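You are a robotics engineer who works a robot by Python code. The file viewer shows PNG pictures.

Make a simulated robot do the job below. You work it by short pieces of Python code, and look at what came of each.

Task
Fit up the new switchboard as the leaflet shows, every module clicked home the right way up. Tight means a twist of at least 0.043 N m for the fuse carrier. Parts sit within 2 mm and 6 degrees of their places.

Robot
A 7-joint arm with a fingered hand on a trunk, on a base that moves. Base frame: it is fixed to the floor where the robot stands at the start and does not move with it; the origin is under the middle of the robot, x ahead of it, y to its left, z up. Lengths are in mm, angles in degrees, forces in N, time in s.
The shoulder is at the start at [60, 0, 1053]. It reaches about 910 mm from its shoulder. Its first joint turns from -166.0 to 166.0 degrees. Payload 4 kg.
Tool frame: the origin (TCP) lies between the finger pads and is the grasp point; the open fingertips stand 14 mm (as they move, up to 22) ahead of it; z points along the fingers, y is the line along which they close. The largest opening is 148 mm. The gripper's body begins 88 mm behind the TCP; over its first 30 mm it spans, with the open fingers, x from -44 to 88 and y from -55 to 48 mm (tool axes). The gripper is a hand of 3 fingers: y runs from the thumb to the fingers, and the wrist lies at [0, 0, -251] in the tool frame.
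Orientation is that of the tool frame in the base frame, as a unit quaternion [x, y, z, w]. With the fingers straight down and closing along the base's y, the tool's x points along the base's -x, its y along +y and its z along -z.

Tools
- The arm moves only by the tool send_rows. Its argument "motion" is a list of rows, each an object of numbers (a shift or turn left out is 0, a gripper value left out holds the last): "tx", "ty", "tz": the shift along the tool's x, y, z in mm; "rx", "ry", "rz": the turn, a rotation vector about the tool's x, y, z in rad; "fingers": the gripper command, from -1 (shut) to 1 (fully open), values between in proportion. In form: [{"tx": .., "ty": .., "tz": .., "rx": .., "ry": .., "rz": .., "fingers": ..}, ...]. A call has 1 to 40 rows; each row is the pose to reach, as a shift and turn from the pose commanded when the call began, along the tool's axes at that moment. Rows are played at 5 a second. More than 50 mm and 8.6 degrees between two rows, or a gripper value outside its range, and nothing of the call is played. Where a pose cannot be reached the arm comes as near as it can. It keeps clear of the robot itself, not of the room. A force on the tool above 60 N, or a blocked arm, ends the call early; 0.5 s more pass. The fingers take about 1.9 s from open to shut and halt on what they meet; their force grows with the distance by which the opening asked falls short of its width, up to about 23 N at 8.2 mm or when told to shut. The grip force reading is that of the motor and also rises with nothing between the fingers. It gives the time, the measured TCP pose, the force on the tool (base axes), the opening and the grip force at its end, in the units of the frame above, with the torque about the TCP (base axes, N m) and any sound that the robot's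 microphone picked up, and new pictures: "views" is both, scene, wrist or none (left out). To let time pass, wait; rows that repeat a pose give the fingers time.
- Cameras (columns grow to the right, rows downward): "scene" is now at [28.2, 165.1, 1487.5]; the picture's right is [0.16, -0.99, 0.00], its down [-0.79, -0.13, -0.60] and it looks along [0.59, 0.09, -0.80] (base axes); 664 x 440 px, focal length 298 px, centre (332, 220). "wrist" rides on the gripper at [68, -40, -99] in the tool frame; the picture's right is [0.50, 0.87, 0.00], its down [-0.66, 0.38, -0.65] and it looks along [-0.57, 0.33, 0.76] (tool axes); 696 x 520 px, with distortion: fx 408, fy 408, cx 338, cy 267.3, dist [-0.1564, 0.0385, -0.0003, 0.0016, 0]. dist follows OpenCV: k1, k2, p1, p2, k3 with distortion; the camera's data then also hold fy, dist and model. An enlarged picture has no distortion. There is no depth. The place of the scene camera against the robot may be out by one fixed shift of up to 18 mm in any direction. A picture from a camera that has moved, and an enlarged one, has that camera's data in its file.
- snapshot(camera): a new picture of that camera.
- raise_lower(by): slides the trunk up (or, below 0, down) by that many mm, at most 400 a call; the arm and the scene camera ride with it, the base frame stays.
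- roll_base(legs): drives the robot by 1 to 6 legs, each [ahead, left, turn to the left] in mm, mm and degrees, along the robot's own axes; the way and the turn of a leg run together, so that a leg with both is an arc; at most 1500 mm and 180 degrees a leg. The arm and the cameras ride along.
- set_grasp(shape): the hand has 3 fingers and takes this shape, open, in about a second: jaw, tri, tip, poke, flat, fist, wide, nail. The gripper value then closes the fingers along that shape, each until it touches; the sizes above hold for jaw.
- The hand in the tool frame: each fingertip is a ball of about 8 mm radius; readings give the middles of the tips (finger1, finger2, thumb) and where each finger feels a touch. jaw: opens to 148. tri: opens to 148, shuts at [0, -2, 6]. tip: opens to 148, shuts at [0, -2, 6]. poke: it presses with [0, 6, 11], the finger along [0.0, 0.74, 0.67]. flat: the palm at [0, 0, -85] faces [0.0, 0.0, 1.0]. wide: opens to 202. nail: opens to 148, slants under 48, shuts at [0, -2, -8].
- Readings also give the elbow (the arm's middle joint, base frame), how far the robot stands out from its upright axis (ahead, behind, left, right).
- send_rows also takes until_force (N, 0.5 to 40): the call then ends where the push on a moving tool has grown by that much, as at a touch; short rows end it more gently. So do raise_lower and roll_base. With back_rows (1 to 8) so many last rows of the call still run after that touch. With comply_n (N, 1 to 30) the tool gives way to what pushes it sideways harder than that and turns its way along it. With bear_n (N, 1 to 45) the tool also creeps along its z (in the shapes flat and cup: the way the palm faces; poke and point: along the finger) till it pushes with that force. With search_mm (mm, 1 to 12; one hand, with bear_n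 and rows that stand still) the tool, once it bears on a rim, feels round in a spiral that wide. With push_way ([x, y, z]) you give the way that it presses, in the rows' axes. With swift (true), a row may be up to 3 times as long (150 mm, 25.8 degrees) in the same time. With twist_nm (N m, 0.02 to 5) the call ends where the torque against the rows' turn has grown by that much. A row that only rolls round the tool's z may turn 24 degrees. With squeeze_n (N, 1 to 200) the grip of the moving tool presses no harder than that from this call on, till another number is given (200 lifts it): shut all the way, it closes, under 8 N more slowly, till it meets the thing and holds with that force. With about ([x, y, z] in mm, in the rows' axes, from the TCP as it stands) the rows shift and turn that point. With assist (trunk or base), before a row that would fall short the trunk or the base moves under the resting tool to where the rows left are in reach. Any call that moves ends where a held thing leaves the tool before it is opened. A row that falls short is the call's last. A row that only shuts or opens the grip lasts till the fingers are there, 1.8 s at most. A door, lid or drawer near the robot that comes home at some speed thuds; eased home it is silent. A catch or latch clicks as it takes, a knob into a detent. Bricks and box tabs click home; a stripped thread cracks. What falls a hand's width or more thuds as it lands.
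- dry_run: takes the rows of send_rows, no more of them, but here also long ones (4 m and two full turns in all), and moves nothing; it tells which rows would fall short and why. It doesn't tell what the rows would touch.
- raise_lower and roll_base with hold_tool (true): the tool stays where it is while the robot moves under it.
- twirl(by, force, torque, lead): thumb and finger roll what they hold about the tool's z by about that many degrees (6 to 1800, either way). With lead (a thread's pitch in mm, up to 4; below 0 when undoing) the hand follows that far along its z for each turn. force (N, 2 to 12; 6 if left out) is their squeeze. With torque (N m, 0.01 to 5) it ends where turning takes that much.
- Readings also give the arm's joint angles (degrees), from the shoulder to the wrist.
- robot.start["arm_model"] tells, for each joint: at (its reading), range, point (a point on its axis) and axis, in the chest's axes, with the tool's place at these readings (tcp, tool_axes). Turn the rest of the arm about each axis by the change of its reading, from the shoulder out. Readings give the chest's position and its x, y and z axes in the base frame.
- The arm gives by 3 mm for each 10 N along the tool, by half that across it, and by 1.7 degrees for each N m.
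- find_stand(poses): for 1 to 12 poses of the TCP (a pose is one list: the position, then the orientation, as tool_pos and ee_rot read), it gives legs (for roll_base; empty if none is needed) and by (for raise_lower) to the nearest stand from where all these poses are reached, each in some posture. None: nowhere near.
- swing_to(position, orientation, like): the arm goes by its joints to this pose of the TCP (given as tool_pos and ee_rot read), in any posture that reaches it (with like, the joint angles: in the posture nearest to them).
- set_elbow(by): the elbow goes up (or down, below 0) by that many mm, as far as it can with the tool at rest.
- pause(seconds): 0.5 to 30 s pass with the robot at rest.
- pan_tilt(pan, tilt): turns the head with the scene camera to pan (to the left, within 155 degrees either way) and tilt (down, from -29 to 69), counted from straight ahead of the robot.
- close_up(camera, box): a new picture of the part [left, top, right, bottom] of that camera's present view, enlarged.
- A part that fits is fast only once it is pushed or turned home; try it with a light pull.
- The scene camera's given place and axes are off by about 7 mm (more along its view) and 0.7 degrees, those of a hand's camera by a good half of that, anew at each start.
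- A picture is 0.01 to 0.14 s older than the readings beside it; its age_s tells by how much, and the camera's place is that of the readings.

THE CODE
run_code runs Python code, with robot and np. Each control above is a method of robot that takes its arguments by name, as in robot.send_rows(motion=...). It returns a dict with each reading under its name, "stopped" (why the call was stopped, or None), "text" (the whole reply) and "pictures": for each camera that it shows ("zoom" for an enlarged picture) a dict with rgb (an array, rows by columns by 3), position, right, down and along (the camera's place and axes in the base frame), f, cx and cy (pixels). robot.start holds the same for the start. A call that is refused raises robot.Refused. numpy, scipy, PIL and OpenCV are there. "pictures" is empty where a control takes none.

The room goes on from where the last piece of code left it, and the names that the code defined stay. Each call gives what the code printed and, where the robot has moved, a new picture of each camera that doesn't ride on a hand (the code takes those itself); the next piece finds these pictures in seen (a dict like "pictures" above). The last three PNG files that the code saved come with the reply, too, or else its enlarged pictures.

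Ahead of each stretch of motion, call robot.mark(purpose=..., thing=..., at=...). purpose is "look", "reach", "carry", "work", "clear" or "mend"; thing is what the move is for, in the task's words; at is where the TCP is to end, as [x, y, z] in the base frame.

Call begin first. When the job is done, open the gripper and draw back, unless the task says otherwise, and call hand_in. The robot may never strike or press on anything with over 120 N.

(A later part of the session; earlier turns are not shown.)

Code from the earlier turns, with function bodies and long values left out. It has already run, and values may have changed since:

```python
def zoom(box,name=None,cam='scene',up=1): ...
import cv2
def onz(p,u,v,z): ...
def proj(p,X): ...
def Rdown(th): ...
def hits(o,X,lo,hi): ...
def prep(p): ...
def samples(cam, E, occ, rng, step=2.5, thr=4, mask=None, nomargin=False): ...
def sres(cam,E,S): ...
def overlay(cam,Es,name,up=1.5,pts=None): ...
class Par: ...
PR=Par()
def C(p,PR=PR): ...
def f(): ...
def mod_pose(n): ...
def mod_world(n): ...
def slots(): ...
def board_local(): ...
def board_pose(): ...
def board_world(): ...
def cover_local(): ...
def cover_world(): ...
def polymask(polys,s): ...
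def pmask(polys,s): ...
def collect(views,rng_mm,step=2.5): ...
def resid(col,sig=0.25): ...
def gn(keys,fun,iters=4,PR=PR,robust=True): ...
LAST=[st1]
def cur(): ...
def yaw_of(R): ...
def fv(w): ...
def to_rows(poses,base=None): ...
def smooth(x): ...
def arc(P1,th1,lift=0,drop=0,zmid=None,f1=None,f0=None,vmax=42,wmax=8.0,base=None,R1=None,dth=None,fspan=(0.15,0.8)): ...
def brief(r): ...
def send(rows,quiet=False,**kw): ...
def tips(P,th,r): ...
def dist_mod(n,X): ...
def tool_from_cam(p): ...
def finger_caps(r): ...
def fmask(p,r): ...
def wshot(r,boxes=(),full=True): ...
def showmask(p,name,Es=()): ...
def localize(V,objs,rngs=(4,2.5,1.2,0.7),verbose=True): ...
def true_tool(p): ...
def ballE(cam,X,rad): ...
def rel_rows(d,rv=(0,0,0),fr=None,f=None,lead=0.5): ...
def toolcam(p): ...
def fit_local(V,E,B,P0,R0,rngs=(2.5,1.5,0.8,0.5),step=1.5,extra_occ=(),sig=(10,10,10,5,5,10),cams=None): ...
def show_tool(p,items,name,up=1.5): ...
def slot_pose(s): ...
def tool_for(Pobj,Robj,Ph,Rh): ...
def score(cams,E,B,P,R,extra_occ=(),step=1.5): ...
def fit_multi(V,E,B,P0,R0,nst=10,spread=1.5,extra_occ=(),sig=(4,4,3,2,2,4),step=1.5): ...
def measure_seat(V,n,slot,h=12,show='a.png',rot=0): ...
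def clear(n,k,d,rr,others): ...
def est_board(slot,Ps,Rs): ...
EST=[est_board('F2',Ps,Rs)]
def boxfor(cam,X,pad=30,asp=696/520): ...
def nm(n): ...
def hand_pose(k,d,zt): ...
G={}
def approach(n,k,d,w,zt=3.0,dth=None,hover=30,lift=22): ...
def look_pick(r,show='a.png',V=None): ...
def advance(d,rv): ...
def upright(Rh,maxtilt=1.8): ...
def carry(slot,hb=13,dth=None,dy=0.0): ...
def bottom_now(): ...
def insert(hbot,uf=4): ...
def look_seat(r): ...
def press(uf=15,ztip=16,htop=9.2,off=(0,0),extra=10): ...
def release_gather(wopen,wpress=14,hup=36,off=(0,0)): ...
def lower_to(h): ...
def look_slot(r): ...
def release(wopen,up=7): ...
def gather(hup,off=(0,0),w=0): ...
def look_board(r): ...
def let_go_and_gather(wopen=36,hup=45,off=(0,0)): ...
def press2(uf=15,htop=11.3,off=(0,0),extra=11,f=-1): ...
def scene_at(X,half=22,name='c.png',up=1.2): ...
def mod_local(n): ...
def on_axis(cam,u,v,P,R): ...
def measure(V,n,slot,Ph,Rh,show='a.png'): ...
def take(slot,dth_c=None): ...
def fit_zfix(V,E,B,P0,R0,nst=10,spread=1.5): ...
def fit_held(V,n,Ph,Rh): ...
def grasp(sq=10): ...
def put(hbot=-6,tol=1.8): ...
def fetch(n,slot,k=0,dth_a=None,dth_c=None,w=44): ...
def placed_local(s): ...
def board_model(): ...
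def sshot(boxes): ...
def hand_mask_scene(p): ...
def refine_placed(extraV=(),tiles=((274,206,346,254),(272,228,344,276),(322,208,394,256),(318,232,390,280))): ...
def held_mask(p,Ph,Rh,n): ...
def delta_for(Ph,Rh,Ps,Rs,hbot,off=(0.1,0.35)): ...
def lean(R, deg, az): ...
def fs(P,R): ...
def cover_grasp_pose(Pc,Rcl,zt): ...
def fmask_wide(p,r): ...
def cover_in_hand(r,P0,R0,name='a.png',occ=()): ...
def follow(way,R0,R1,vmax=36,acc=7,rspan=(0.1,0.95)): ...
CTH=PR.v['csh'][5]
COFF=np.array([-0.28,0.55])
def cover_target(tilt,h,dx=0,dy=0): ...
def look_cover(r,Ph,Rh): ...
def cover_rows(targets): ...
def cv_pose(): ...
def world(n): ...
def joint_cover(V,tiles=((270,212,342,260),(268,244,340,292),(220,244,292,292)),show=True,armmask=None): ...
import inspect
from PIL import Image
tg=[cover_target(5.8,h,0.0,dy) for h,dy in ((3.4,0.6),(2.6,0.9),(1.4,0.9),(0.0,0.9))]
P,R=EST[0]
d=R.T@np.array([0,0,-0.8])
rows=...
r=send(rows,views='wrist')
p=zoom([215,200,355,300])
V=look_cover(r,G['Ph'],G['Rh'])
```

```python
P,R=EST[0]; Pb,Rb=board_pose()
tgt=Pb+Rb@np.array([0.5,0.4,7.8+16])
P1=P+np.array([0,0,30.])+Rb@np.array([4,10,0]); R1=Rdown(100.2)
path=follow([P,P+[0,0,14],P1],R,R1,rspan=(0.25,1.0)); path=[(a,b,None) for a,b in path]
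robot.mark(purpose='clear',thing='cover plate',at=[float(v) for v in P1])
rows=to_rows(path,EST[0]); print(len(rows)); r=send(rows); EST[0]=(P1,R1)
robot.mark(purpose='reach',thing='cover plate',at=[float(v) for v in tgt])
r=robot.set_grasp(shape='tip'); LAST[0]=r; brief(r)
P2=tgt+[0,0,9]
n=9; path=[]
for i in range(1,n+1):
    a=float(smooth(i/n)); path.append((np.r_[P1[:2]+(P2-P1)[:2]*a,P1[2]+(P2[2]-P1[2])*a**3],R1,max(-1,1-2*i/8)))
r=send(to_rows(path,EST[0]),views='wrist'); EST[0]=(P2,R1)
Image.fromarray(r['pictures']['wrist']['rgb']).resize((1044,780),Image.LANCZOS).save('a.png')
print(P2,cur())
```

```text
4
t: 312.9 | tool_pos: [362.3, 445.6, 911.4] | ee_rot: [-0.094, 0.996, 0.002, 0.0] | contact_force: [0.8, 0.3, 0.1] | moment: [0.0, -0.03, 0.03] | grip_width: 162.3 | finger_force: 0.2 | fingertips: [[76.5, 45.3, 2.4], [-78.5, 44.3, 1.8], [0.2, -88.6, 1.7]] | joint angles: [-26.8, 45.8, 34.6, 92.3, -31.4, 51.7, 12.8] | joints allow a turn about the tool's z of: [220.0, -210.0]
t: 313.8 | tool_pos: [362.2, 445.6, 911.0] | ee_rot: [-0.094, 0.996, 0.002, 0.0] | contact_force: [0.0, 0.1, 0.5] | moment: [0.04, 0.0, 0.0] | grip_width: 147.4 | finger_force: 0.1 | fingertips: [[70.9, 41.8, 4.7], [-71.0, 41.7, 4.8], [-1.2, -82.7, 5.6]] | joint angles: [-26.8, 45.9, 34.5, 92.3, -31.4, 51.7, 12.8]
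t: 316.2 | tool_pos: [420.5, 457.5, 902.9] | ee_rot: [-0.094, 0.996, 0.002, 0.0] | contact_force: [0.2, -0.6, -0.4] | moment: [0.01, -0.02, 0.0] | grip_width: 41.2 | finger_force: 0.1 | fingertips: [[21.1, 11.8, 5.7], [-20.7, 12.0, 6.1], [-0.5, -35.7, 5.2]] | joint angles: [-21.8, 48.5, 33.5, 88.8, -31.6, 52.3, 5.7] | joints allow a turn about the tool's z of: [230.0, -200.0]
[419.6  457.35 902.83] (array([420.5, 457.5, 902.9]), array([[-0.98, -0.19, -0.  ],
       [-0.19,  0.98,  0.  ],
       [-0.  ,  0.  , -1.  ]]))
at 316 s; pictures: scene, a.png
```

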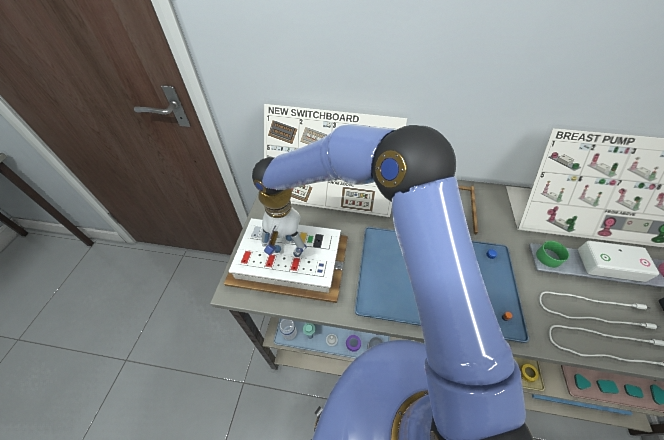

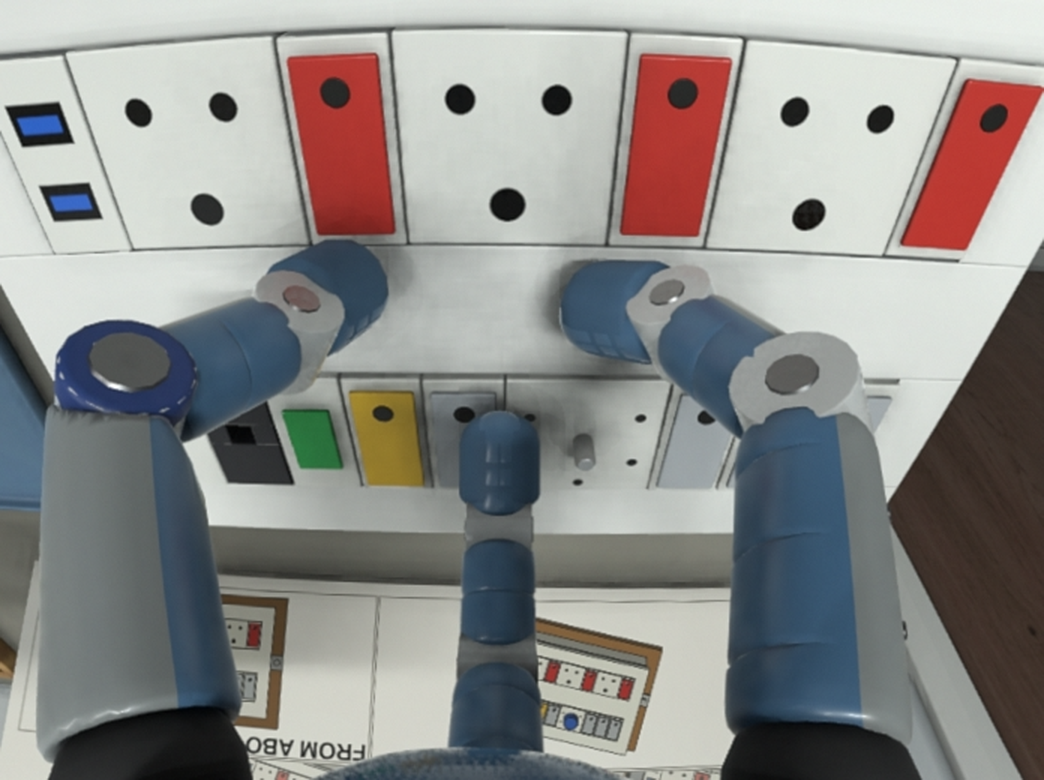

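```python
r=robot.snapshot(camera='wrist'); print({k:r[k] for k in r if k not in('pictures',)})
robot.mark(purpose='work',thing='cover plate',at=[float(v) for v in tgt])
rows=[dict(fingers=-1)]+[dict(tz=z,fingers=-1) for z in (3,6,8.5,10.5,12.5,14.5,16.5,18.5,20.5,22.5)]
r=send(rows,until_force=22,views='wrist')
Image.fromarray(r['pictures']['wrist']['rgb']).resize((1044,780),Image.LANCZOS).save('a.png')
```

```text
{'stopped': None, 'text': 'taken', 'taken': ''}
t: 320.0 | tool_pos: [418.0, 458.3, 892.7] | ee_rot: [-0.093, 0.996, 0.002, 0.001] | contact_force: [-0.6, 0.5, 3.4] | moment: [0.02, 0.01, -0.04] | grip_width: 0.0 | finger_force: 13.8 | fingertips: [[4.7, 1.5, 6.1], [-5.5, 3.3, 6.1], [0.3, -7.4, 6.2]] | joint angles: [-22.4, 49.5, 32.8, 88.5, -31.9, 51.3, 6.0] | joints allow a turn about the tool's z of: [230.0, -200.0] | heard: snap | stopped in row 11: the force on the tool changed by as much as was asked; the commanded pose now lies on the row's line, as far along as the tool got
at 320 s; pictures: scene, a.png
```

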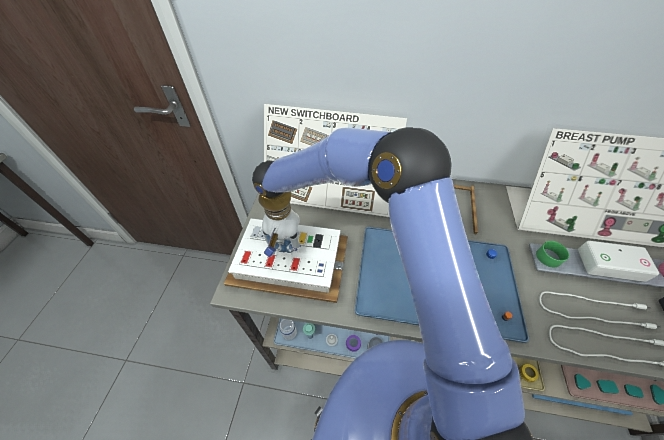

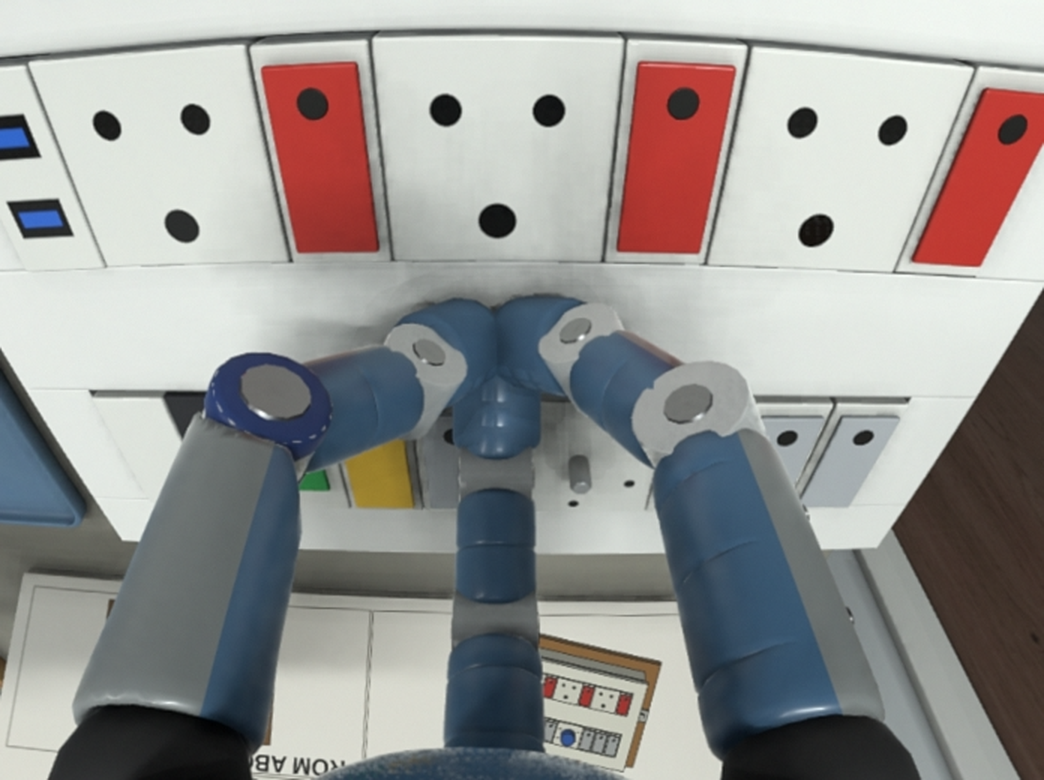

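```python
a=zoom([474,240,510,268]); b=zoom([490,302,526,330])
im=np.concatenate([a['rgb'],b['rgb']],1); Image.fromarray(im).save('a.png'); print(im.shape)
c=zoom([430,330,696,520],cam='wrist'); d=zoom([260,400,500,520],cam='wrist'); Image.fromarray(d['rgb'][::-1,::-1]).resize((d['rgb'].shape[1]*2,d['rgb'].shape[0]*2),Image.LANCZOS).save('b.png')
e=zoom([255,100,415,220]); Image.fromarray(e['rgb']).resize((e['rgb'].shape[1]*2,e['rgb'].shape[0]*2),Image.LANCZOS).save('c.png')
import glob; print(glob.glob('*.png')); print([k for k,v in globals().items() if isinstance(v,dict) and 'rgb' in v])
```

```text
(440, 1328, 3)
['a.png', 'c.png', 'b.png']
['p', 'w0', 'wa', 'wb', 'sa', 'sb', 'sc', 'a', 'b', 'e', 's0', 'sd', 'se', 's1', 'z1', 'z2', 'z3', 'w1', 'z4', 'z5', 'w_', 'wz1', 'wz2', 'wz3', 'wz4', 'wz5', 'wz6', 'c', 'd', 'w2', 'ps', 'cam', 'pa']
at 320 s; pictures: a.png, b.png, c.png
```

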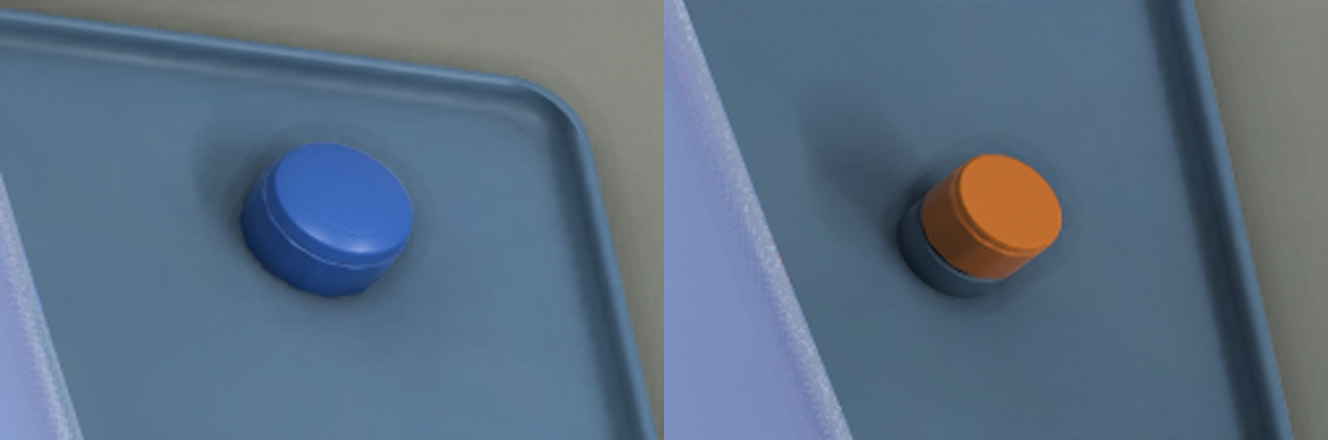

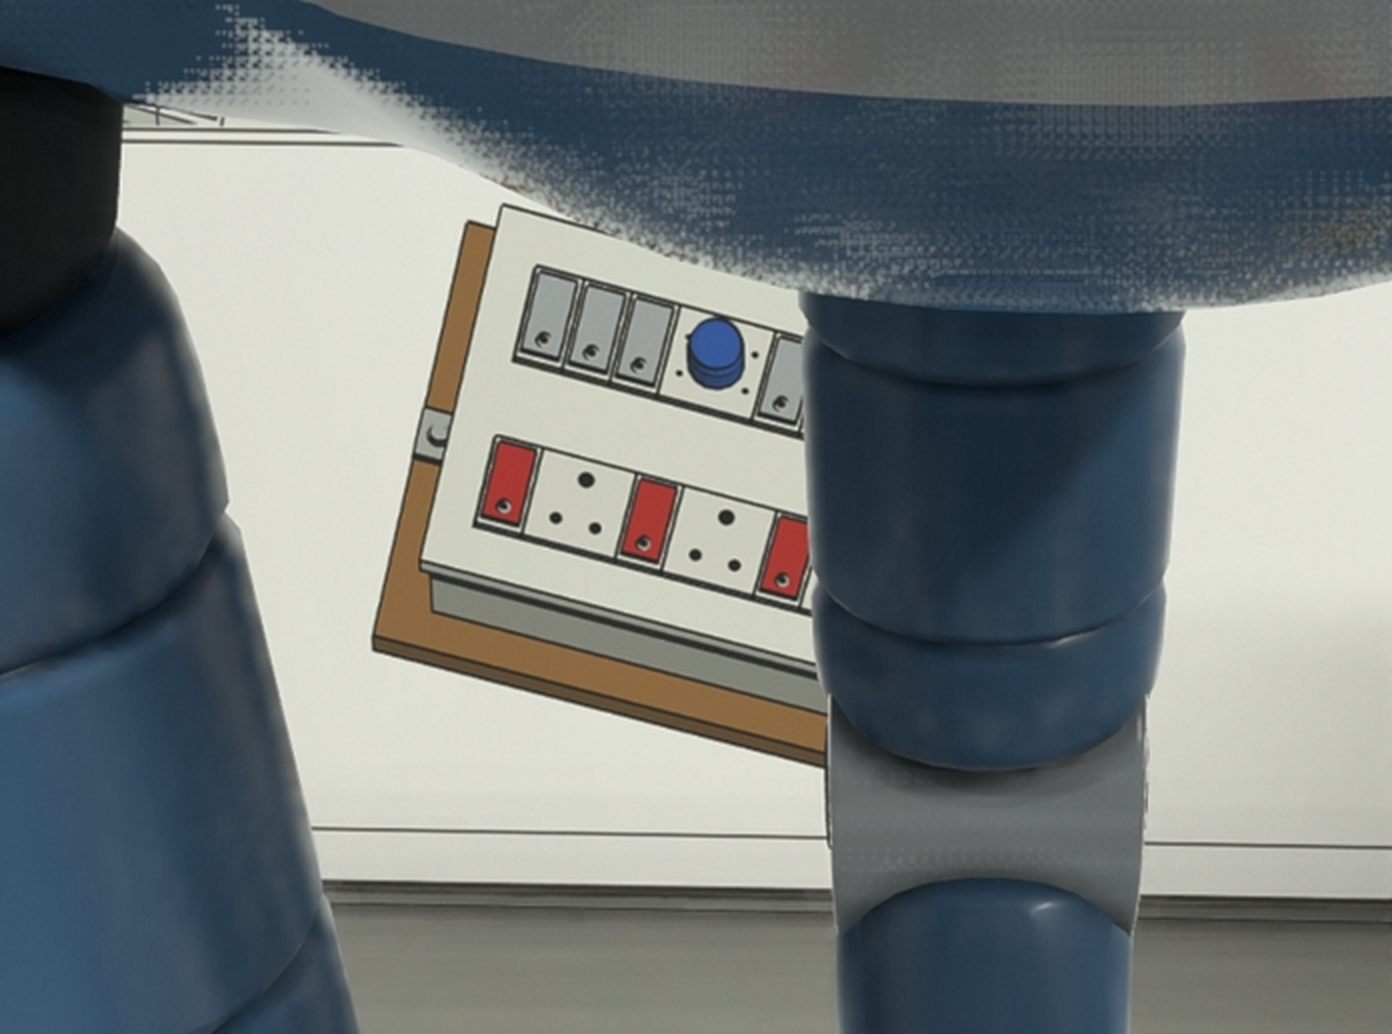

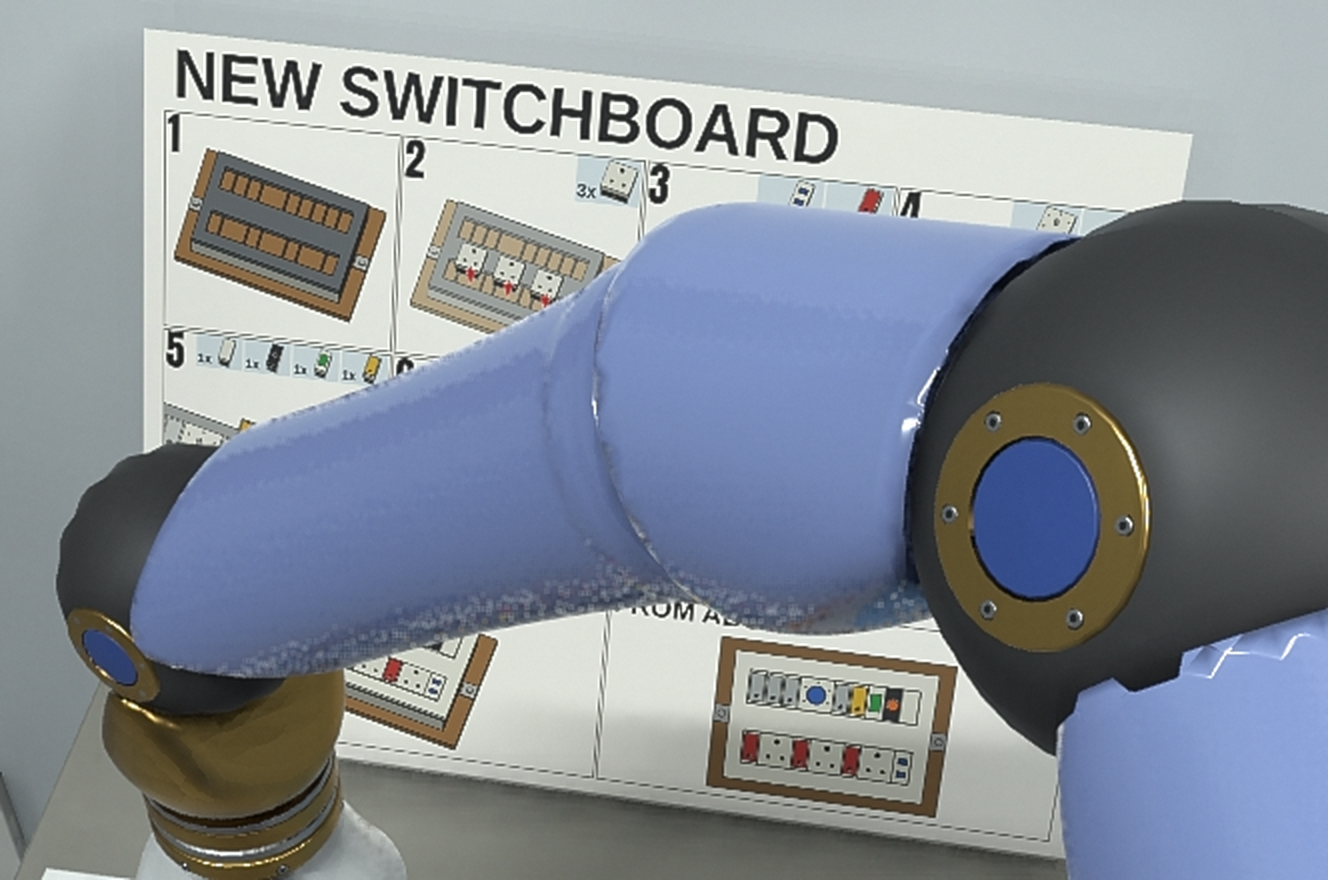

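```python
from scipy.optimize import least_squares
from scipy.spatial import ConvexHull
from skimage import measure as _m
```

```text
Traceback (most recent call last):
  File "code115", line 3, in <module>
    from skimage import measure as _m
ModuleNotFoundError: No module named 'skimage'
at 320 s; pictures: none, as the robot has not moved
```

```python
from scipy.optimize import least_squares
from scipy.spatial import ConvexHull
from scipy import ndimage as ndi
def hue_score(rgb,kind):
    f=cv2.GaussianBlur(rgb.astype(np.float32),(0,0),1.0); R_,G_,B_=f[...,0],f[...,1],f[...,2]; s=f.sum(2)+12
    return ((B_-G_)/s if kind=='blue' else (R_-B_)/s)
def outline(p,kind,thr,seed,n=160):
    sc=hue_score(p['rgb'],kind); m=sc>thr; lab,k=ndi.label(m)
    if k==0: return None
    idx=range(1,k+1); cs=np.array(ndi.center_of_mass(m,lab,idx))[:,::-1]; ar=ndi.sum(m,lab,idx)
    j=np.argmax(ar/(1+(np.linalg.norm(cs-seed,axis=1)/60)**4)); m=ndi.binary_fill_holes(lab==j+1)
    c=cv2.findContours(cv2.resize(m.astype(np.uint8),None,fx=1,fy=1),cv2.RETR_EXTERNAL,cv2.CHAIN_APPROX_NONE)[0]; c=max(c,key=len)[:,0,:].astype(float)
    cen=c.mean(0); d=c-cen; c=c+0.5*d/np.linalg.norm(d,axis=1)[:,None]
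    return c[np.linspace(0,len(c)-1,n).astype(int)]
TH=np.linspace(0,2*np.pi,72,endpoint=False)
def rings(P,R,zr): return np.concatenate([np.stack([r*np.cos(TH),r*np.sin(TH),0*TH+z],1) for z,r in zr])@R.T+P
def hull_d(cam,X,pts):
    h=ConvexHull(proj(cam,X)); dist=(X.mean(0)-cam['position'])@cam['along']
    return (pts@h.equations[:,:2].T+h.equations[:,2]).max(1)*dist/cam['f']
def ring_edges(P,R,zr):
    X=rings(P,R,zr).reshape(-1,72,3); return np.concatenate([np.stack([x,np.roll(x,-1,0)],1) for x in X])
S=sshot([(474,240,510,268),(490,302,526,330),(268,222,348,292),(220,235,300,292)]); ks='n_'+S[0]['shot']; PR.v[ks]=PR.v['n_s118'].copy(); print(PR.v[ks])
for p,kind in zip(S,('blue','orange')):
    sc=hue_score(p['rgb'],kind); print(kind,[round(float(sc[y,x]),3) for x,y in ((335,200),(300,275),(260,230),(150,300),(450,300),(260,260))])
cb=C(S[0]); pb=outline(S[0],'blue',0.165,np.array([330,220])); co=C(S[1]); po=outline(S[1],'orange',0.1,np.array([330,220]))
I3=np.eye(3)
kz=lambda r,h:[(0,r),(h-1.2,r),(h,r-1.2)]
o=least_squares(lambda v:hull_d(cb,rings(np.r_[v[:2],826.6],I3,kz(v[2],v[3])),pb),[871,91,12,11],loss='soft_l1',f_scale=.2); print(o.x,np.median(abs(o.fun))); KN=o.x
overlay(cb,[ring_edges(np.r_[KN[:2],826.6],I3,kz(*KN[2:]))],'a.png',pts=pb)
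fz=lambda r,h:[(-h,r),(-.7,r),(0,r-.7)]
o=least_squares(lambda v:hull_d(co,rings(np.r_[v[:2],843.4],I3,fz(v[2],v[3])),po),[734,-33,8,11],loss='soft_l1',f_scale=.2); print(o.x,np.median(abs(o.fun))); FC=o.x
overlay(co,[ring_edges(np.r_[FC[:2],843.4],I3,fz(*FC[2:])),ring_edges(np.r_[FC[:2],826.6],I3,[(0,8.5)])],'b.png',pts=po)
```

```text
[ 1.6   1.18  3.77 -0.07  0.25  0.03]
blue [0.225, 0.254, 0.239, 0.072, 0.079, 0.218]
orange [0.402, -0.132, 0.181, -0.146, -0.137, -0.196]
[870.17  89.54  12.38  14.12] 0.09695675989098423
[736.95 -34.95   7.78  13.23] 0.051332892227861915
at 320 s; pictures: a.png, b.png
```

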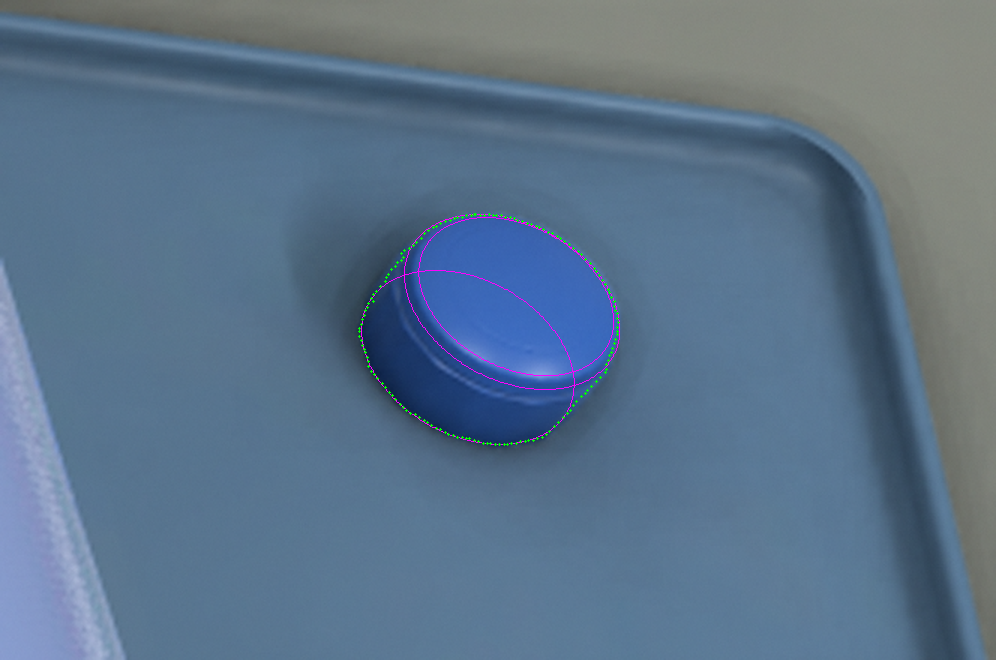

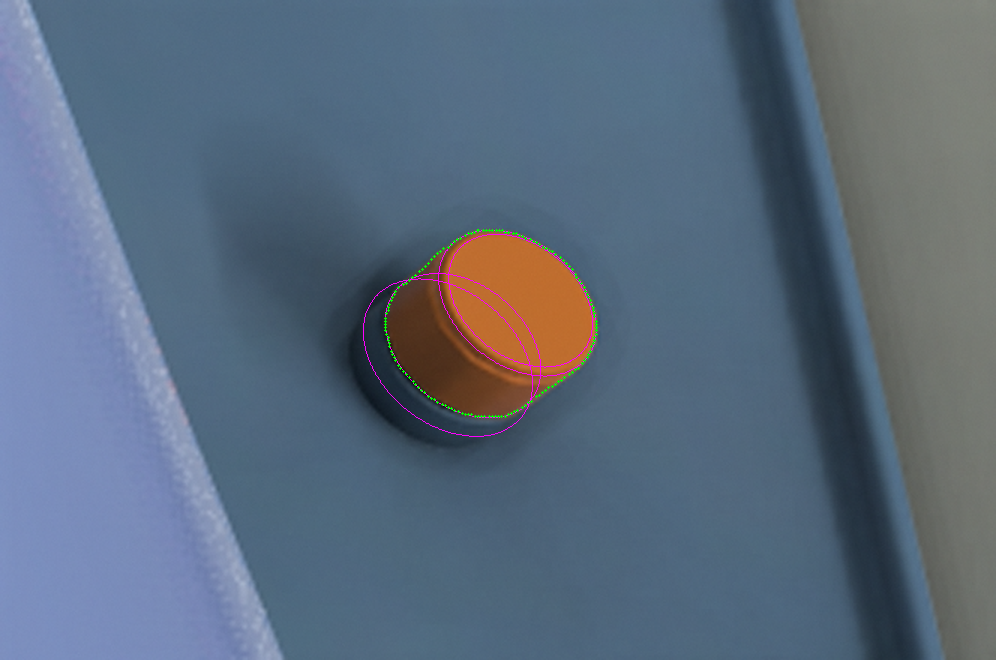

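```python
EST[0]=(np.array([419.2,457.6,893.0]),Rdown(100.4))
MZ=826.6; knob=np.r_[KN[:2],MZ]
P1=knob+[0,0,17.5+24]
path=arc(P1,95,lift=22,drop=12,zmid=945,f1=fv(46),f0=-1,base=EST[0],fspan=(0.1,0.7)); rows=to_rows(path,EST[0]); print(len(rows))
print(robot.dry_run(motion=rows)['text'])
robot.mark(purpose='reach',thing='dimmer knob',at=[float(v) for v in knob+[0,0,17.5]])
r=send(rows,views='wrist'); EST[0]=(P1,Rdown(95))
V=wshot(r,[(240,110,440,260)]); Image.fromarray(V[1]['rgb']).save('b.png'); Image.fromarray(V[0]['rgb']).resize((1044,780),Image.LANCZOS).save('a.png')
e=zoom([255,100,415,220]); Image.fromarray(e['rgb']).resize((1328,880),Image.LANCZOS).save('c.png')
```

```text
19
every row is in reach
fingertips at the last pose, as now bent (base frame): [[865.0, 91.0, 861.0], [875.0, 93.0, 861.0], [871.0, 83.0, 861.0]]
t: 324.9 | tool_pos: [870.7, 89.8, 868.5] | ee_rot: [-0.047, 0.999, -0.003, 0.0] | contact_force: [0.0, 0.9, -0.5] | moment: [-0.01, -0.01, -0.02] | grip_width: 46.7 | finger_force: 0.1 | fingertips: [[26.8, 15.4, 6.4], [-25.2, 15.1, 5.8], [0.0, -30.8, 5.8]] | joint angles: [42.4, 51.5, 28.5, 88.3, -30.4, 48.1, -57.1] | joints allow a turn about the tool's z of: [290.0, -130.0]
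at 325 s; pictures: scene, b.png, a.png, c.png
```

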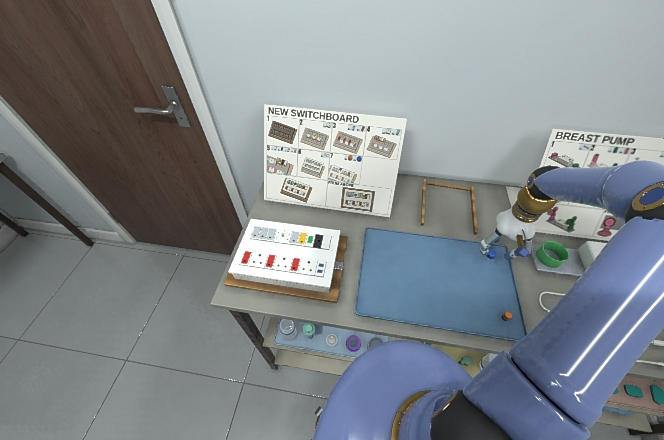

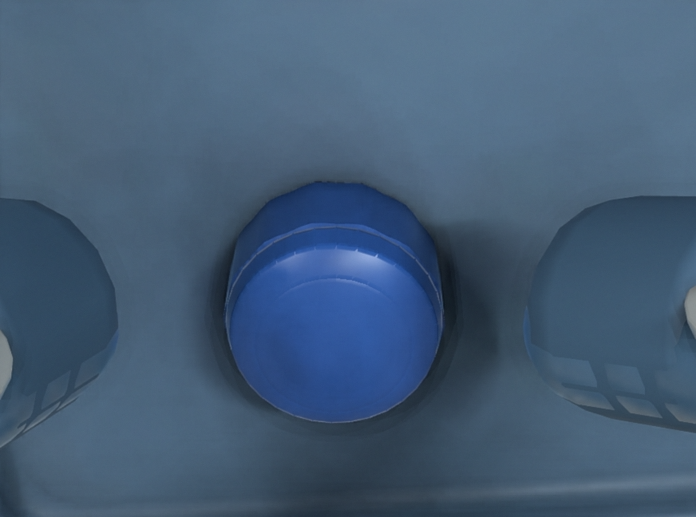

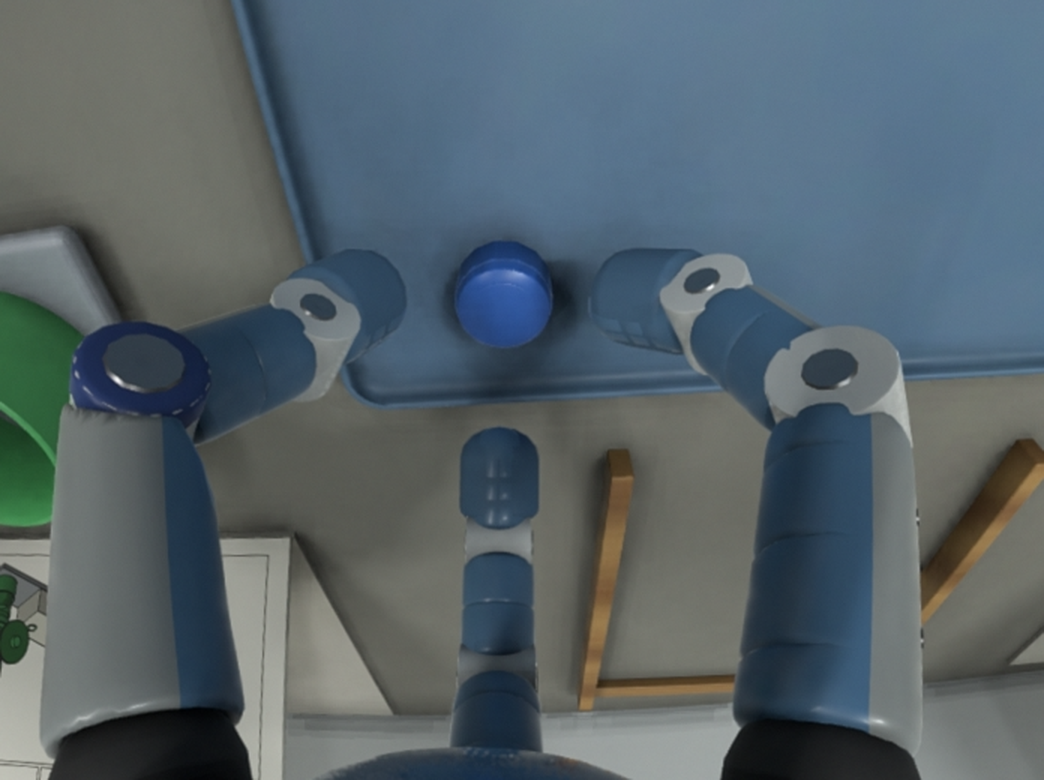

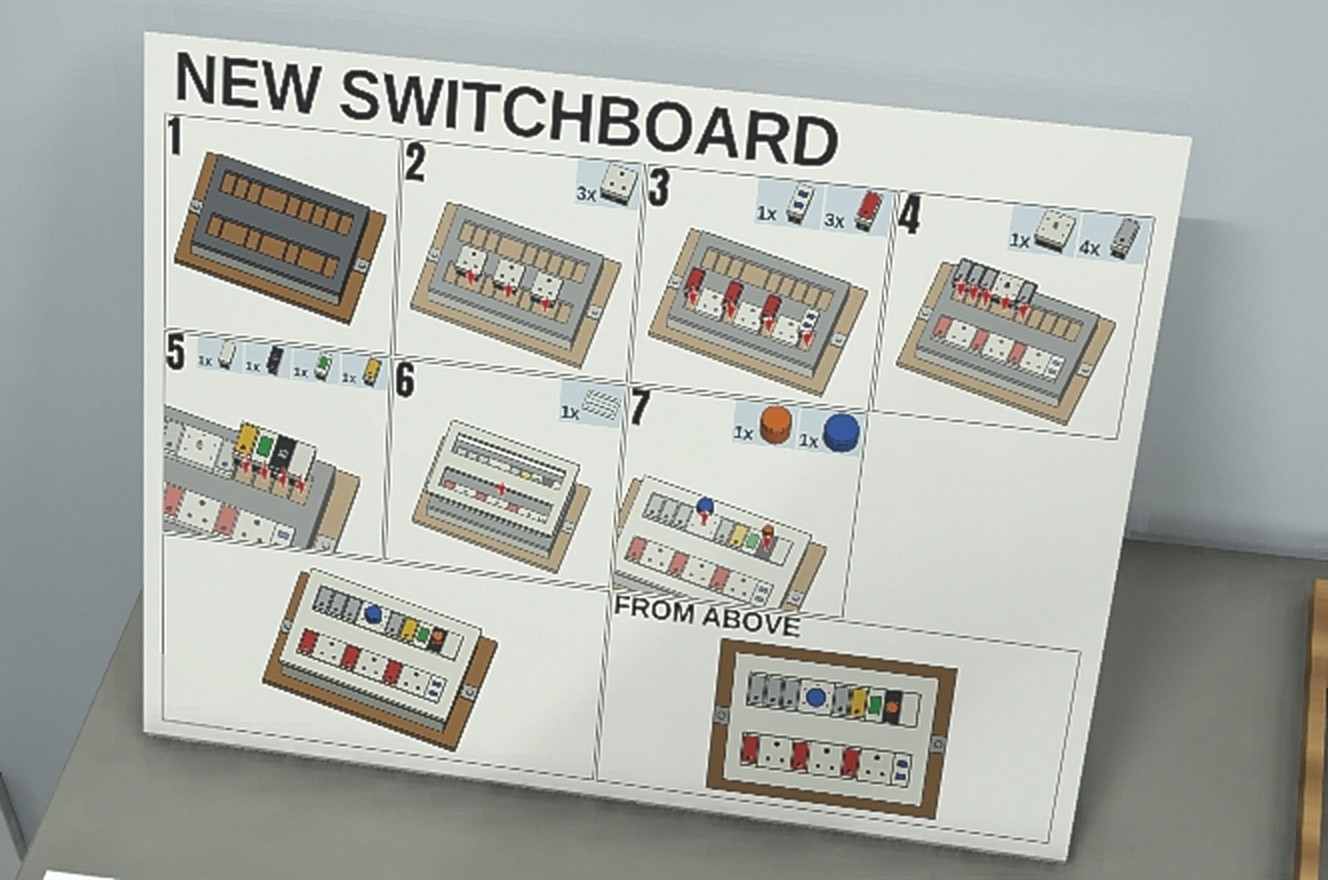

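```python
tc=toolcam(V[1]); sc=hue_score(tc['rgb'],'blue'); print([round(float(sc[y,x]),3) for x,y in ((335,200),(335,350),(240,300),(335,260),(200,300),(470,300),(335,160))])
pw=outline(V[1],'blue',0.17,np.array([335,300]))
Pt,Rt=tool_from_cam(V[0]); Rk=Rt.T
kz=lambda r,h:[(0,r),(h-3.5,r),(h-1.5,r-.5),(h-.3,r-2)]
def f(v): return np.r_[hull_d(tc,rings(v[:3],Rk,kz(v[3],v[4])),pw),hull_d(cb,rings(np.r_[v[5:7],826.6],I3,kz(v[3],v[4])),pb)*.5,(v[2]-41.5)*.1]
o=least_squares(f,[0,0,41.5,12.3,14,870,89.5],loss='soft_l1',f_scale=.2); print(o.x,np.median(abs(o.fun))); KT=o.x
overlay(tc,[ring_edges(KT[:3],Rk,kz(*KT[3:5]))],'a.png',pts=pw)
e=zoom([222,212,352,305]); Image.fromarray(e['rgb']).resize((e['rgb'].shape[1]*2,e['rgb'].shape[0]*2),Image.LANCZOS).save('b.png')
e=zoom([325,150,370,186]); Image.fromarray(e['rgb']).resize((e['rgb'].shape[1]*2,e['rgb'].shape[0]*2),Image.LANCZOS).save('c.png')
```

```text
[0.233, 0.228, 0.227, 0.152, 0.088, 0.089, 0.076]
[ -0.58   1.12  44.14  12.17  15.98 869.8   89.53] 0.07901979979595396
at 325 s; pictures: a.png, b.png, c.png
```

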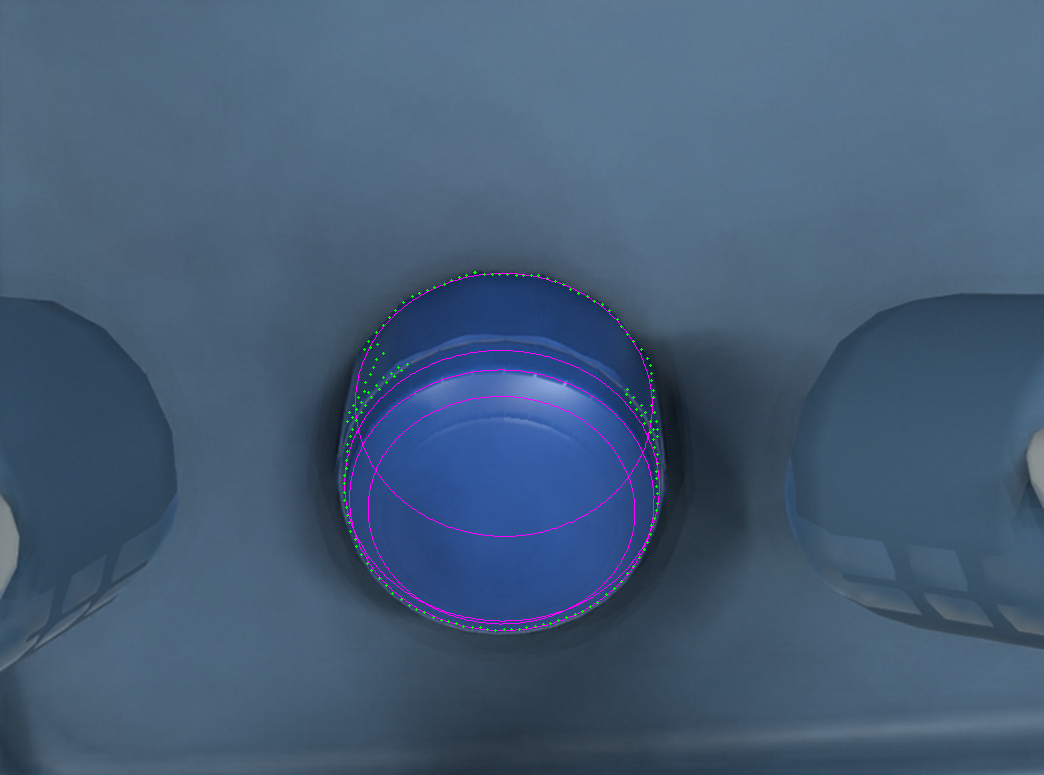

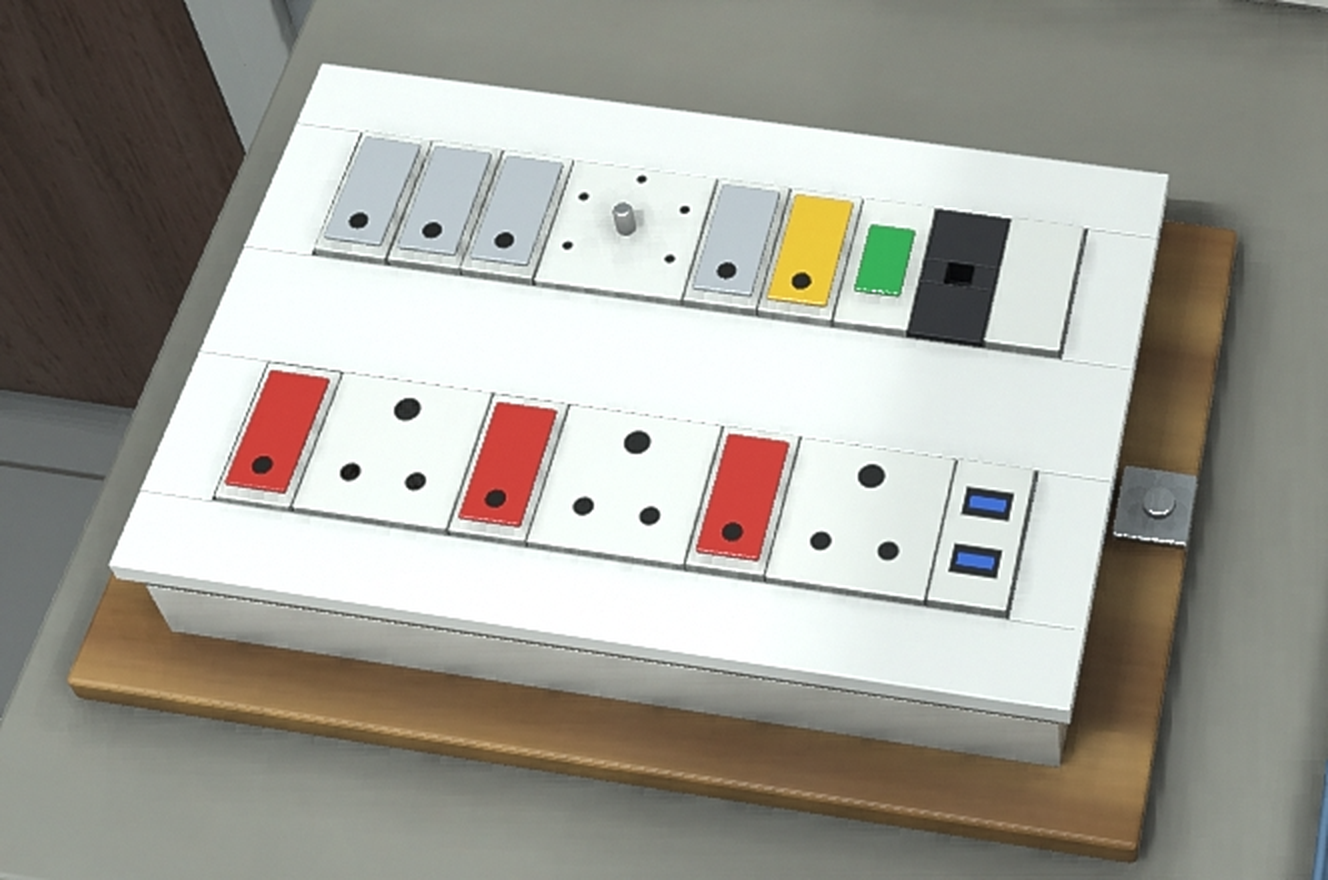

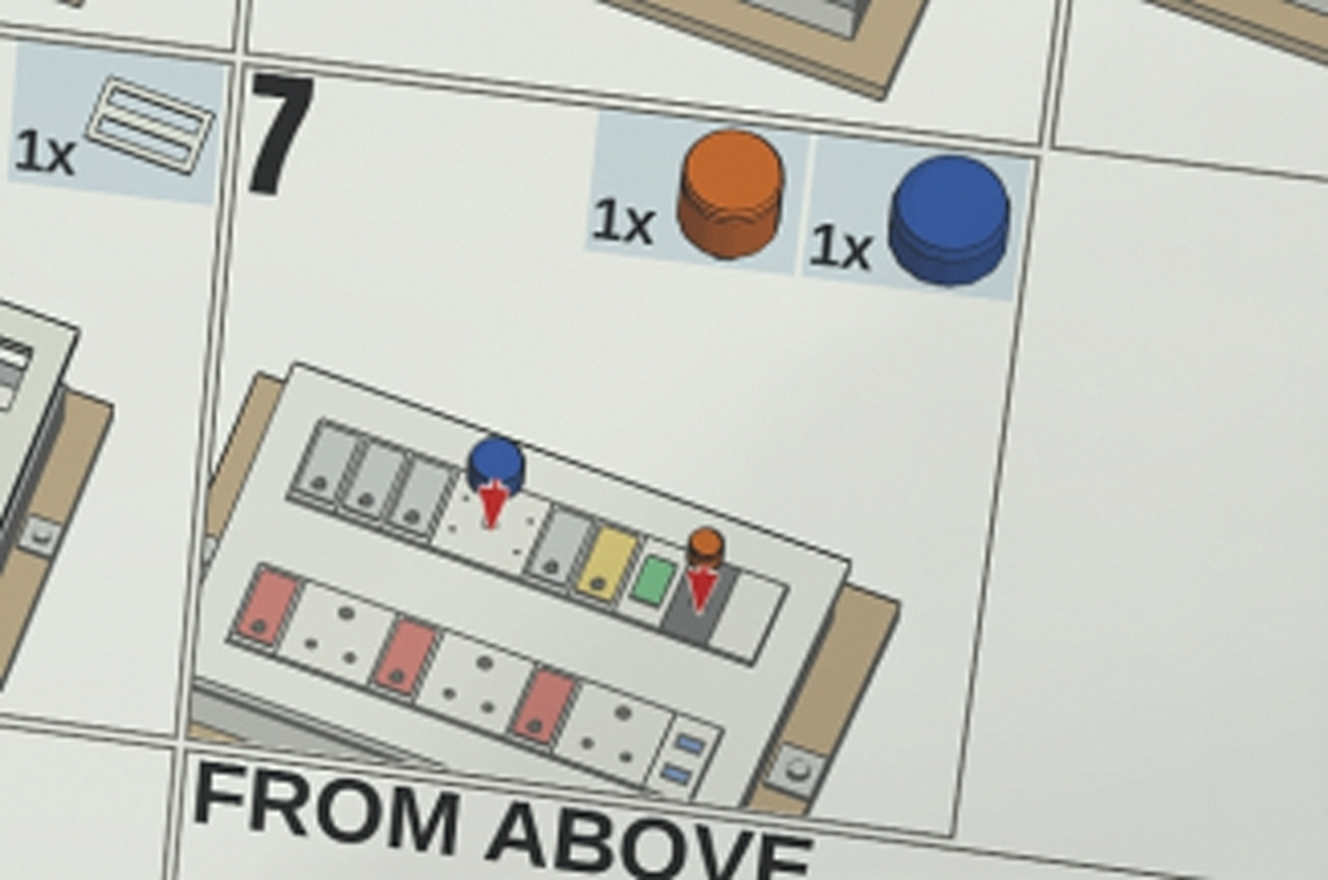

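```python
pw=outline(V[1],'blue',0.115,np.array([335,300])); pb=outline(S[0],'blue',0.14,np.array([330,220]))
kz=lambda r,h:[(0,r),(h-4,r),(h-1.5,r-.5),(h-.5,r-1.3),(h,r-3)]
for w in (0.1,3):
    def f(v): return np.r_[hull_d(tc,rings(v[:3],Rk,kz(v[3],v[4])),pw),hull_d(cb,rings(np.r_[v[5:7],826.6],I3,kz(v[3],v[4])),pb)*.5,(v[2]-41.8)*w]
    o=least_squares(f,[0,0,41.5,12.3,14,870,89.5],loss='soft_l1',f_scale=.2); print(o.x,np.median(abs(o.fun))); KT=o.x
overlay(tc,[ring_edges(KT[:3],Rk,kz(*KT[3:5]))],'a.png',pts=pw)
print(true_tool(V[0])[0],Pt, onz(C(V[0]),*proj(toolcam(V[0]),KT[:3])[0],826.6))
# earlier grasp heights on the mat for comparison
print({k:v for k,v in PR.v.items() if k in('zmat','mat','msh','cW','zt')}); print([k for k in PR.v if not k.startswith('n_')])
e=zoom([470,215,540,268]); Image.fromarray(e['rgb']).resize((e['rgb'].shape[1]*2,e['rgb'].shape[0]*2),Image.LANCZOS).save('b.png')
```

```text
[ -0.19   0.77  42.23  12.78  14.22 870.59  89.59] 0.04756797524869917
[  0.02   0.66  41.81  12.76  14.19 870.6   89.59] 0.0493426876819845
[871.16  89.48 867.29] [871.16  89.48 867.29] [870.6   89.68 826.6 ]
{'cW': array([ 2.57, -0.6 , -6.88, -0.03, -0.16, -0.26]), 'msh': array([22.05, 44.49, 44.67,  9.18, 19.18, 41.86, 39.86, 28.85])}
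['cW', 'cS', 'p_r1', 'p_g2', 'p_r2', 'p_s2', 'p_s1', 'p_g3', 'p_r3', 'p_g4', 'p_yel', 'p_s3', 'p_g1', 'mz', 'msh', 'rock', 'sock', 'm_usb', 'm_r1', 'm_r2', 'm_s1', 'm_g1', 'm_dim', 'm_g2', 'm_s2', 'm_r3', 'm_g3', 'm_fuse', 'm_blank', 'm_green', 'm_g4', 'm_s3', 'm_yel', 'board', 'bsh', 'cover', 'csh', 'rock2', 'xusb', 'xgreen', 'xfuse', 'xdim', 'o_F2', 'o_F4', 'o_F6', 'o_F1', 'o_F3', 'o_F5', 'o_F7', 'o_B4', 'o_B1', 'o_B2', 'o_B3', 'o_B5', 'o_B6', 'o_B7', 'o_B8', 'o_B9', 'cv']
at 325 s; pictures: a.png, b.png
```

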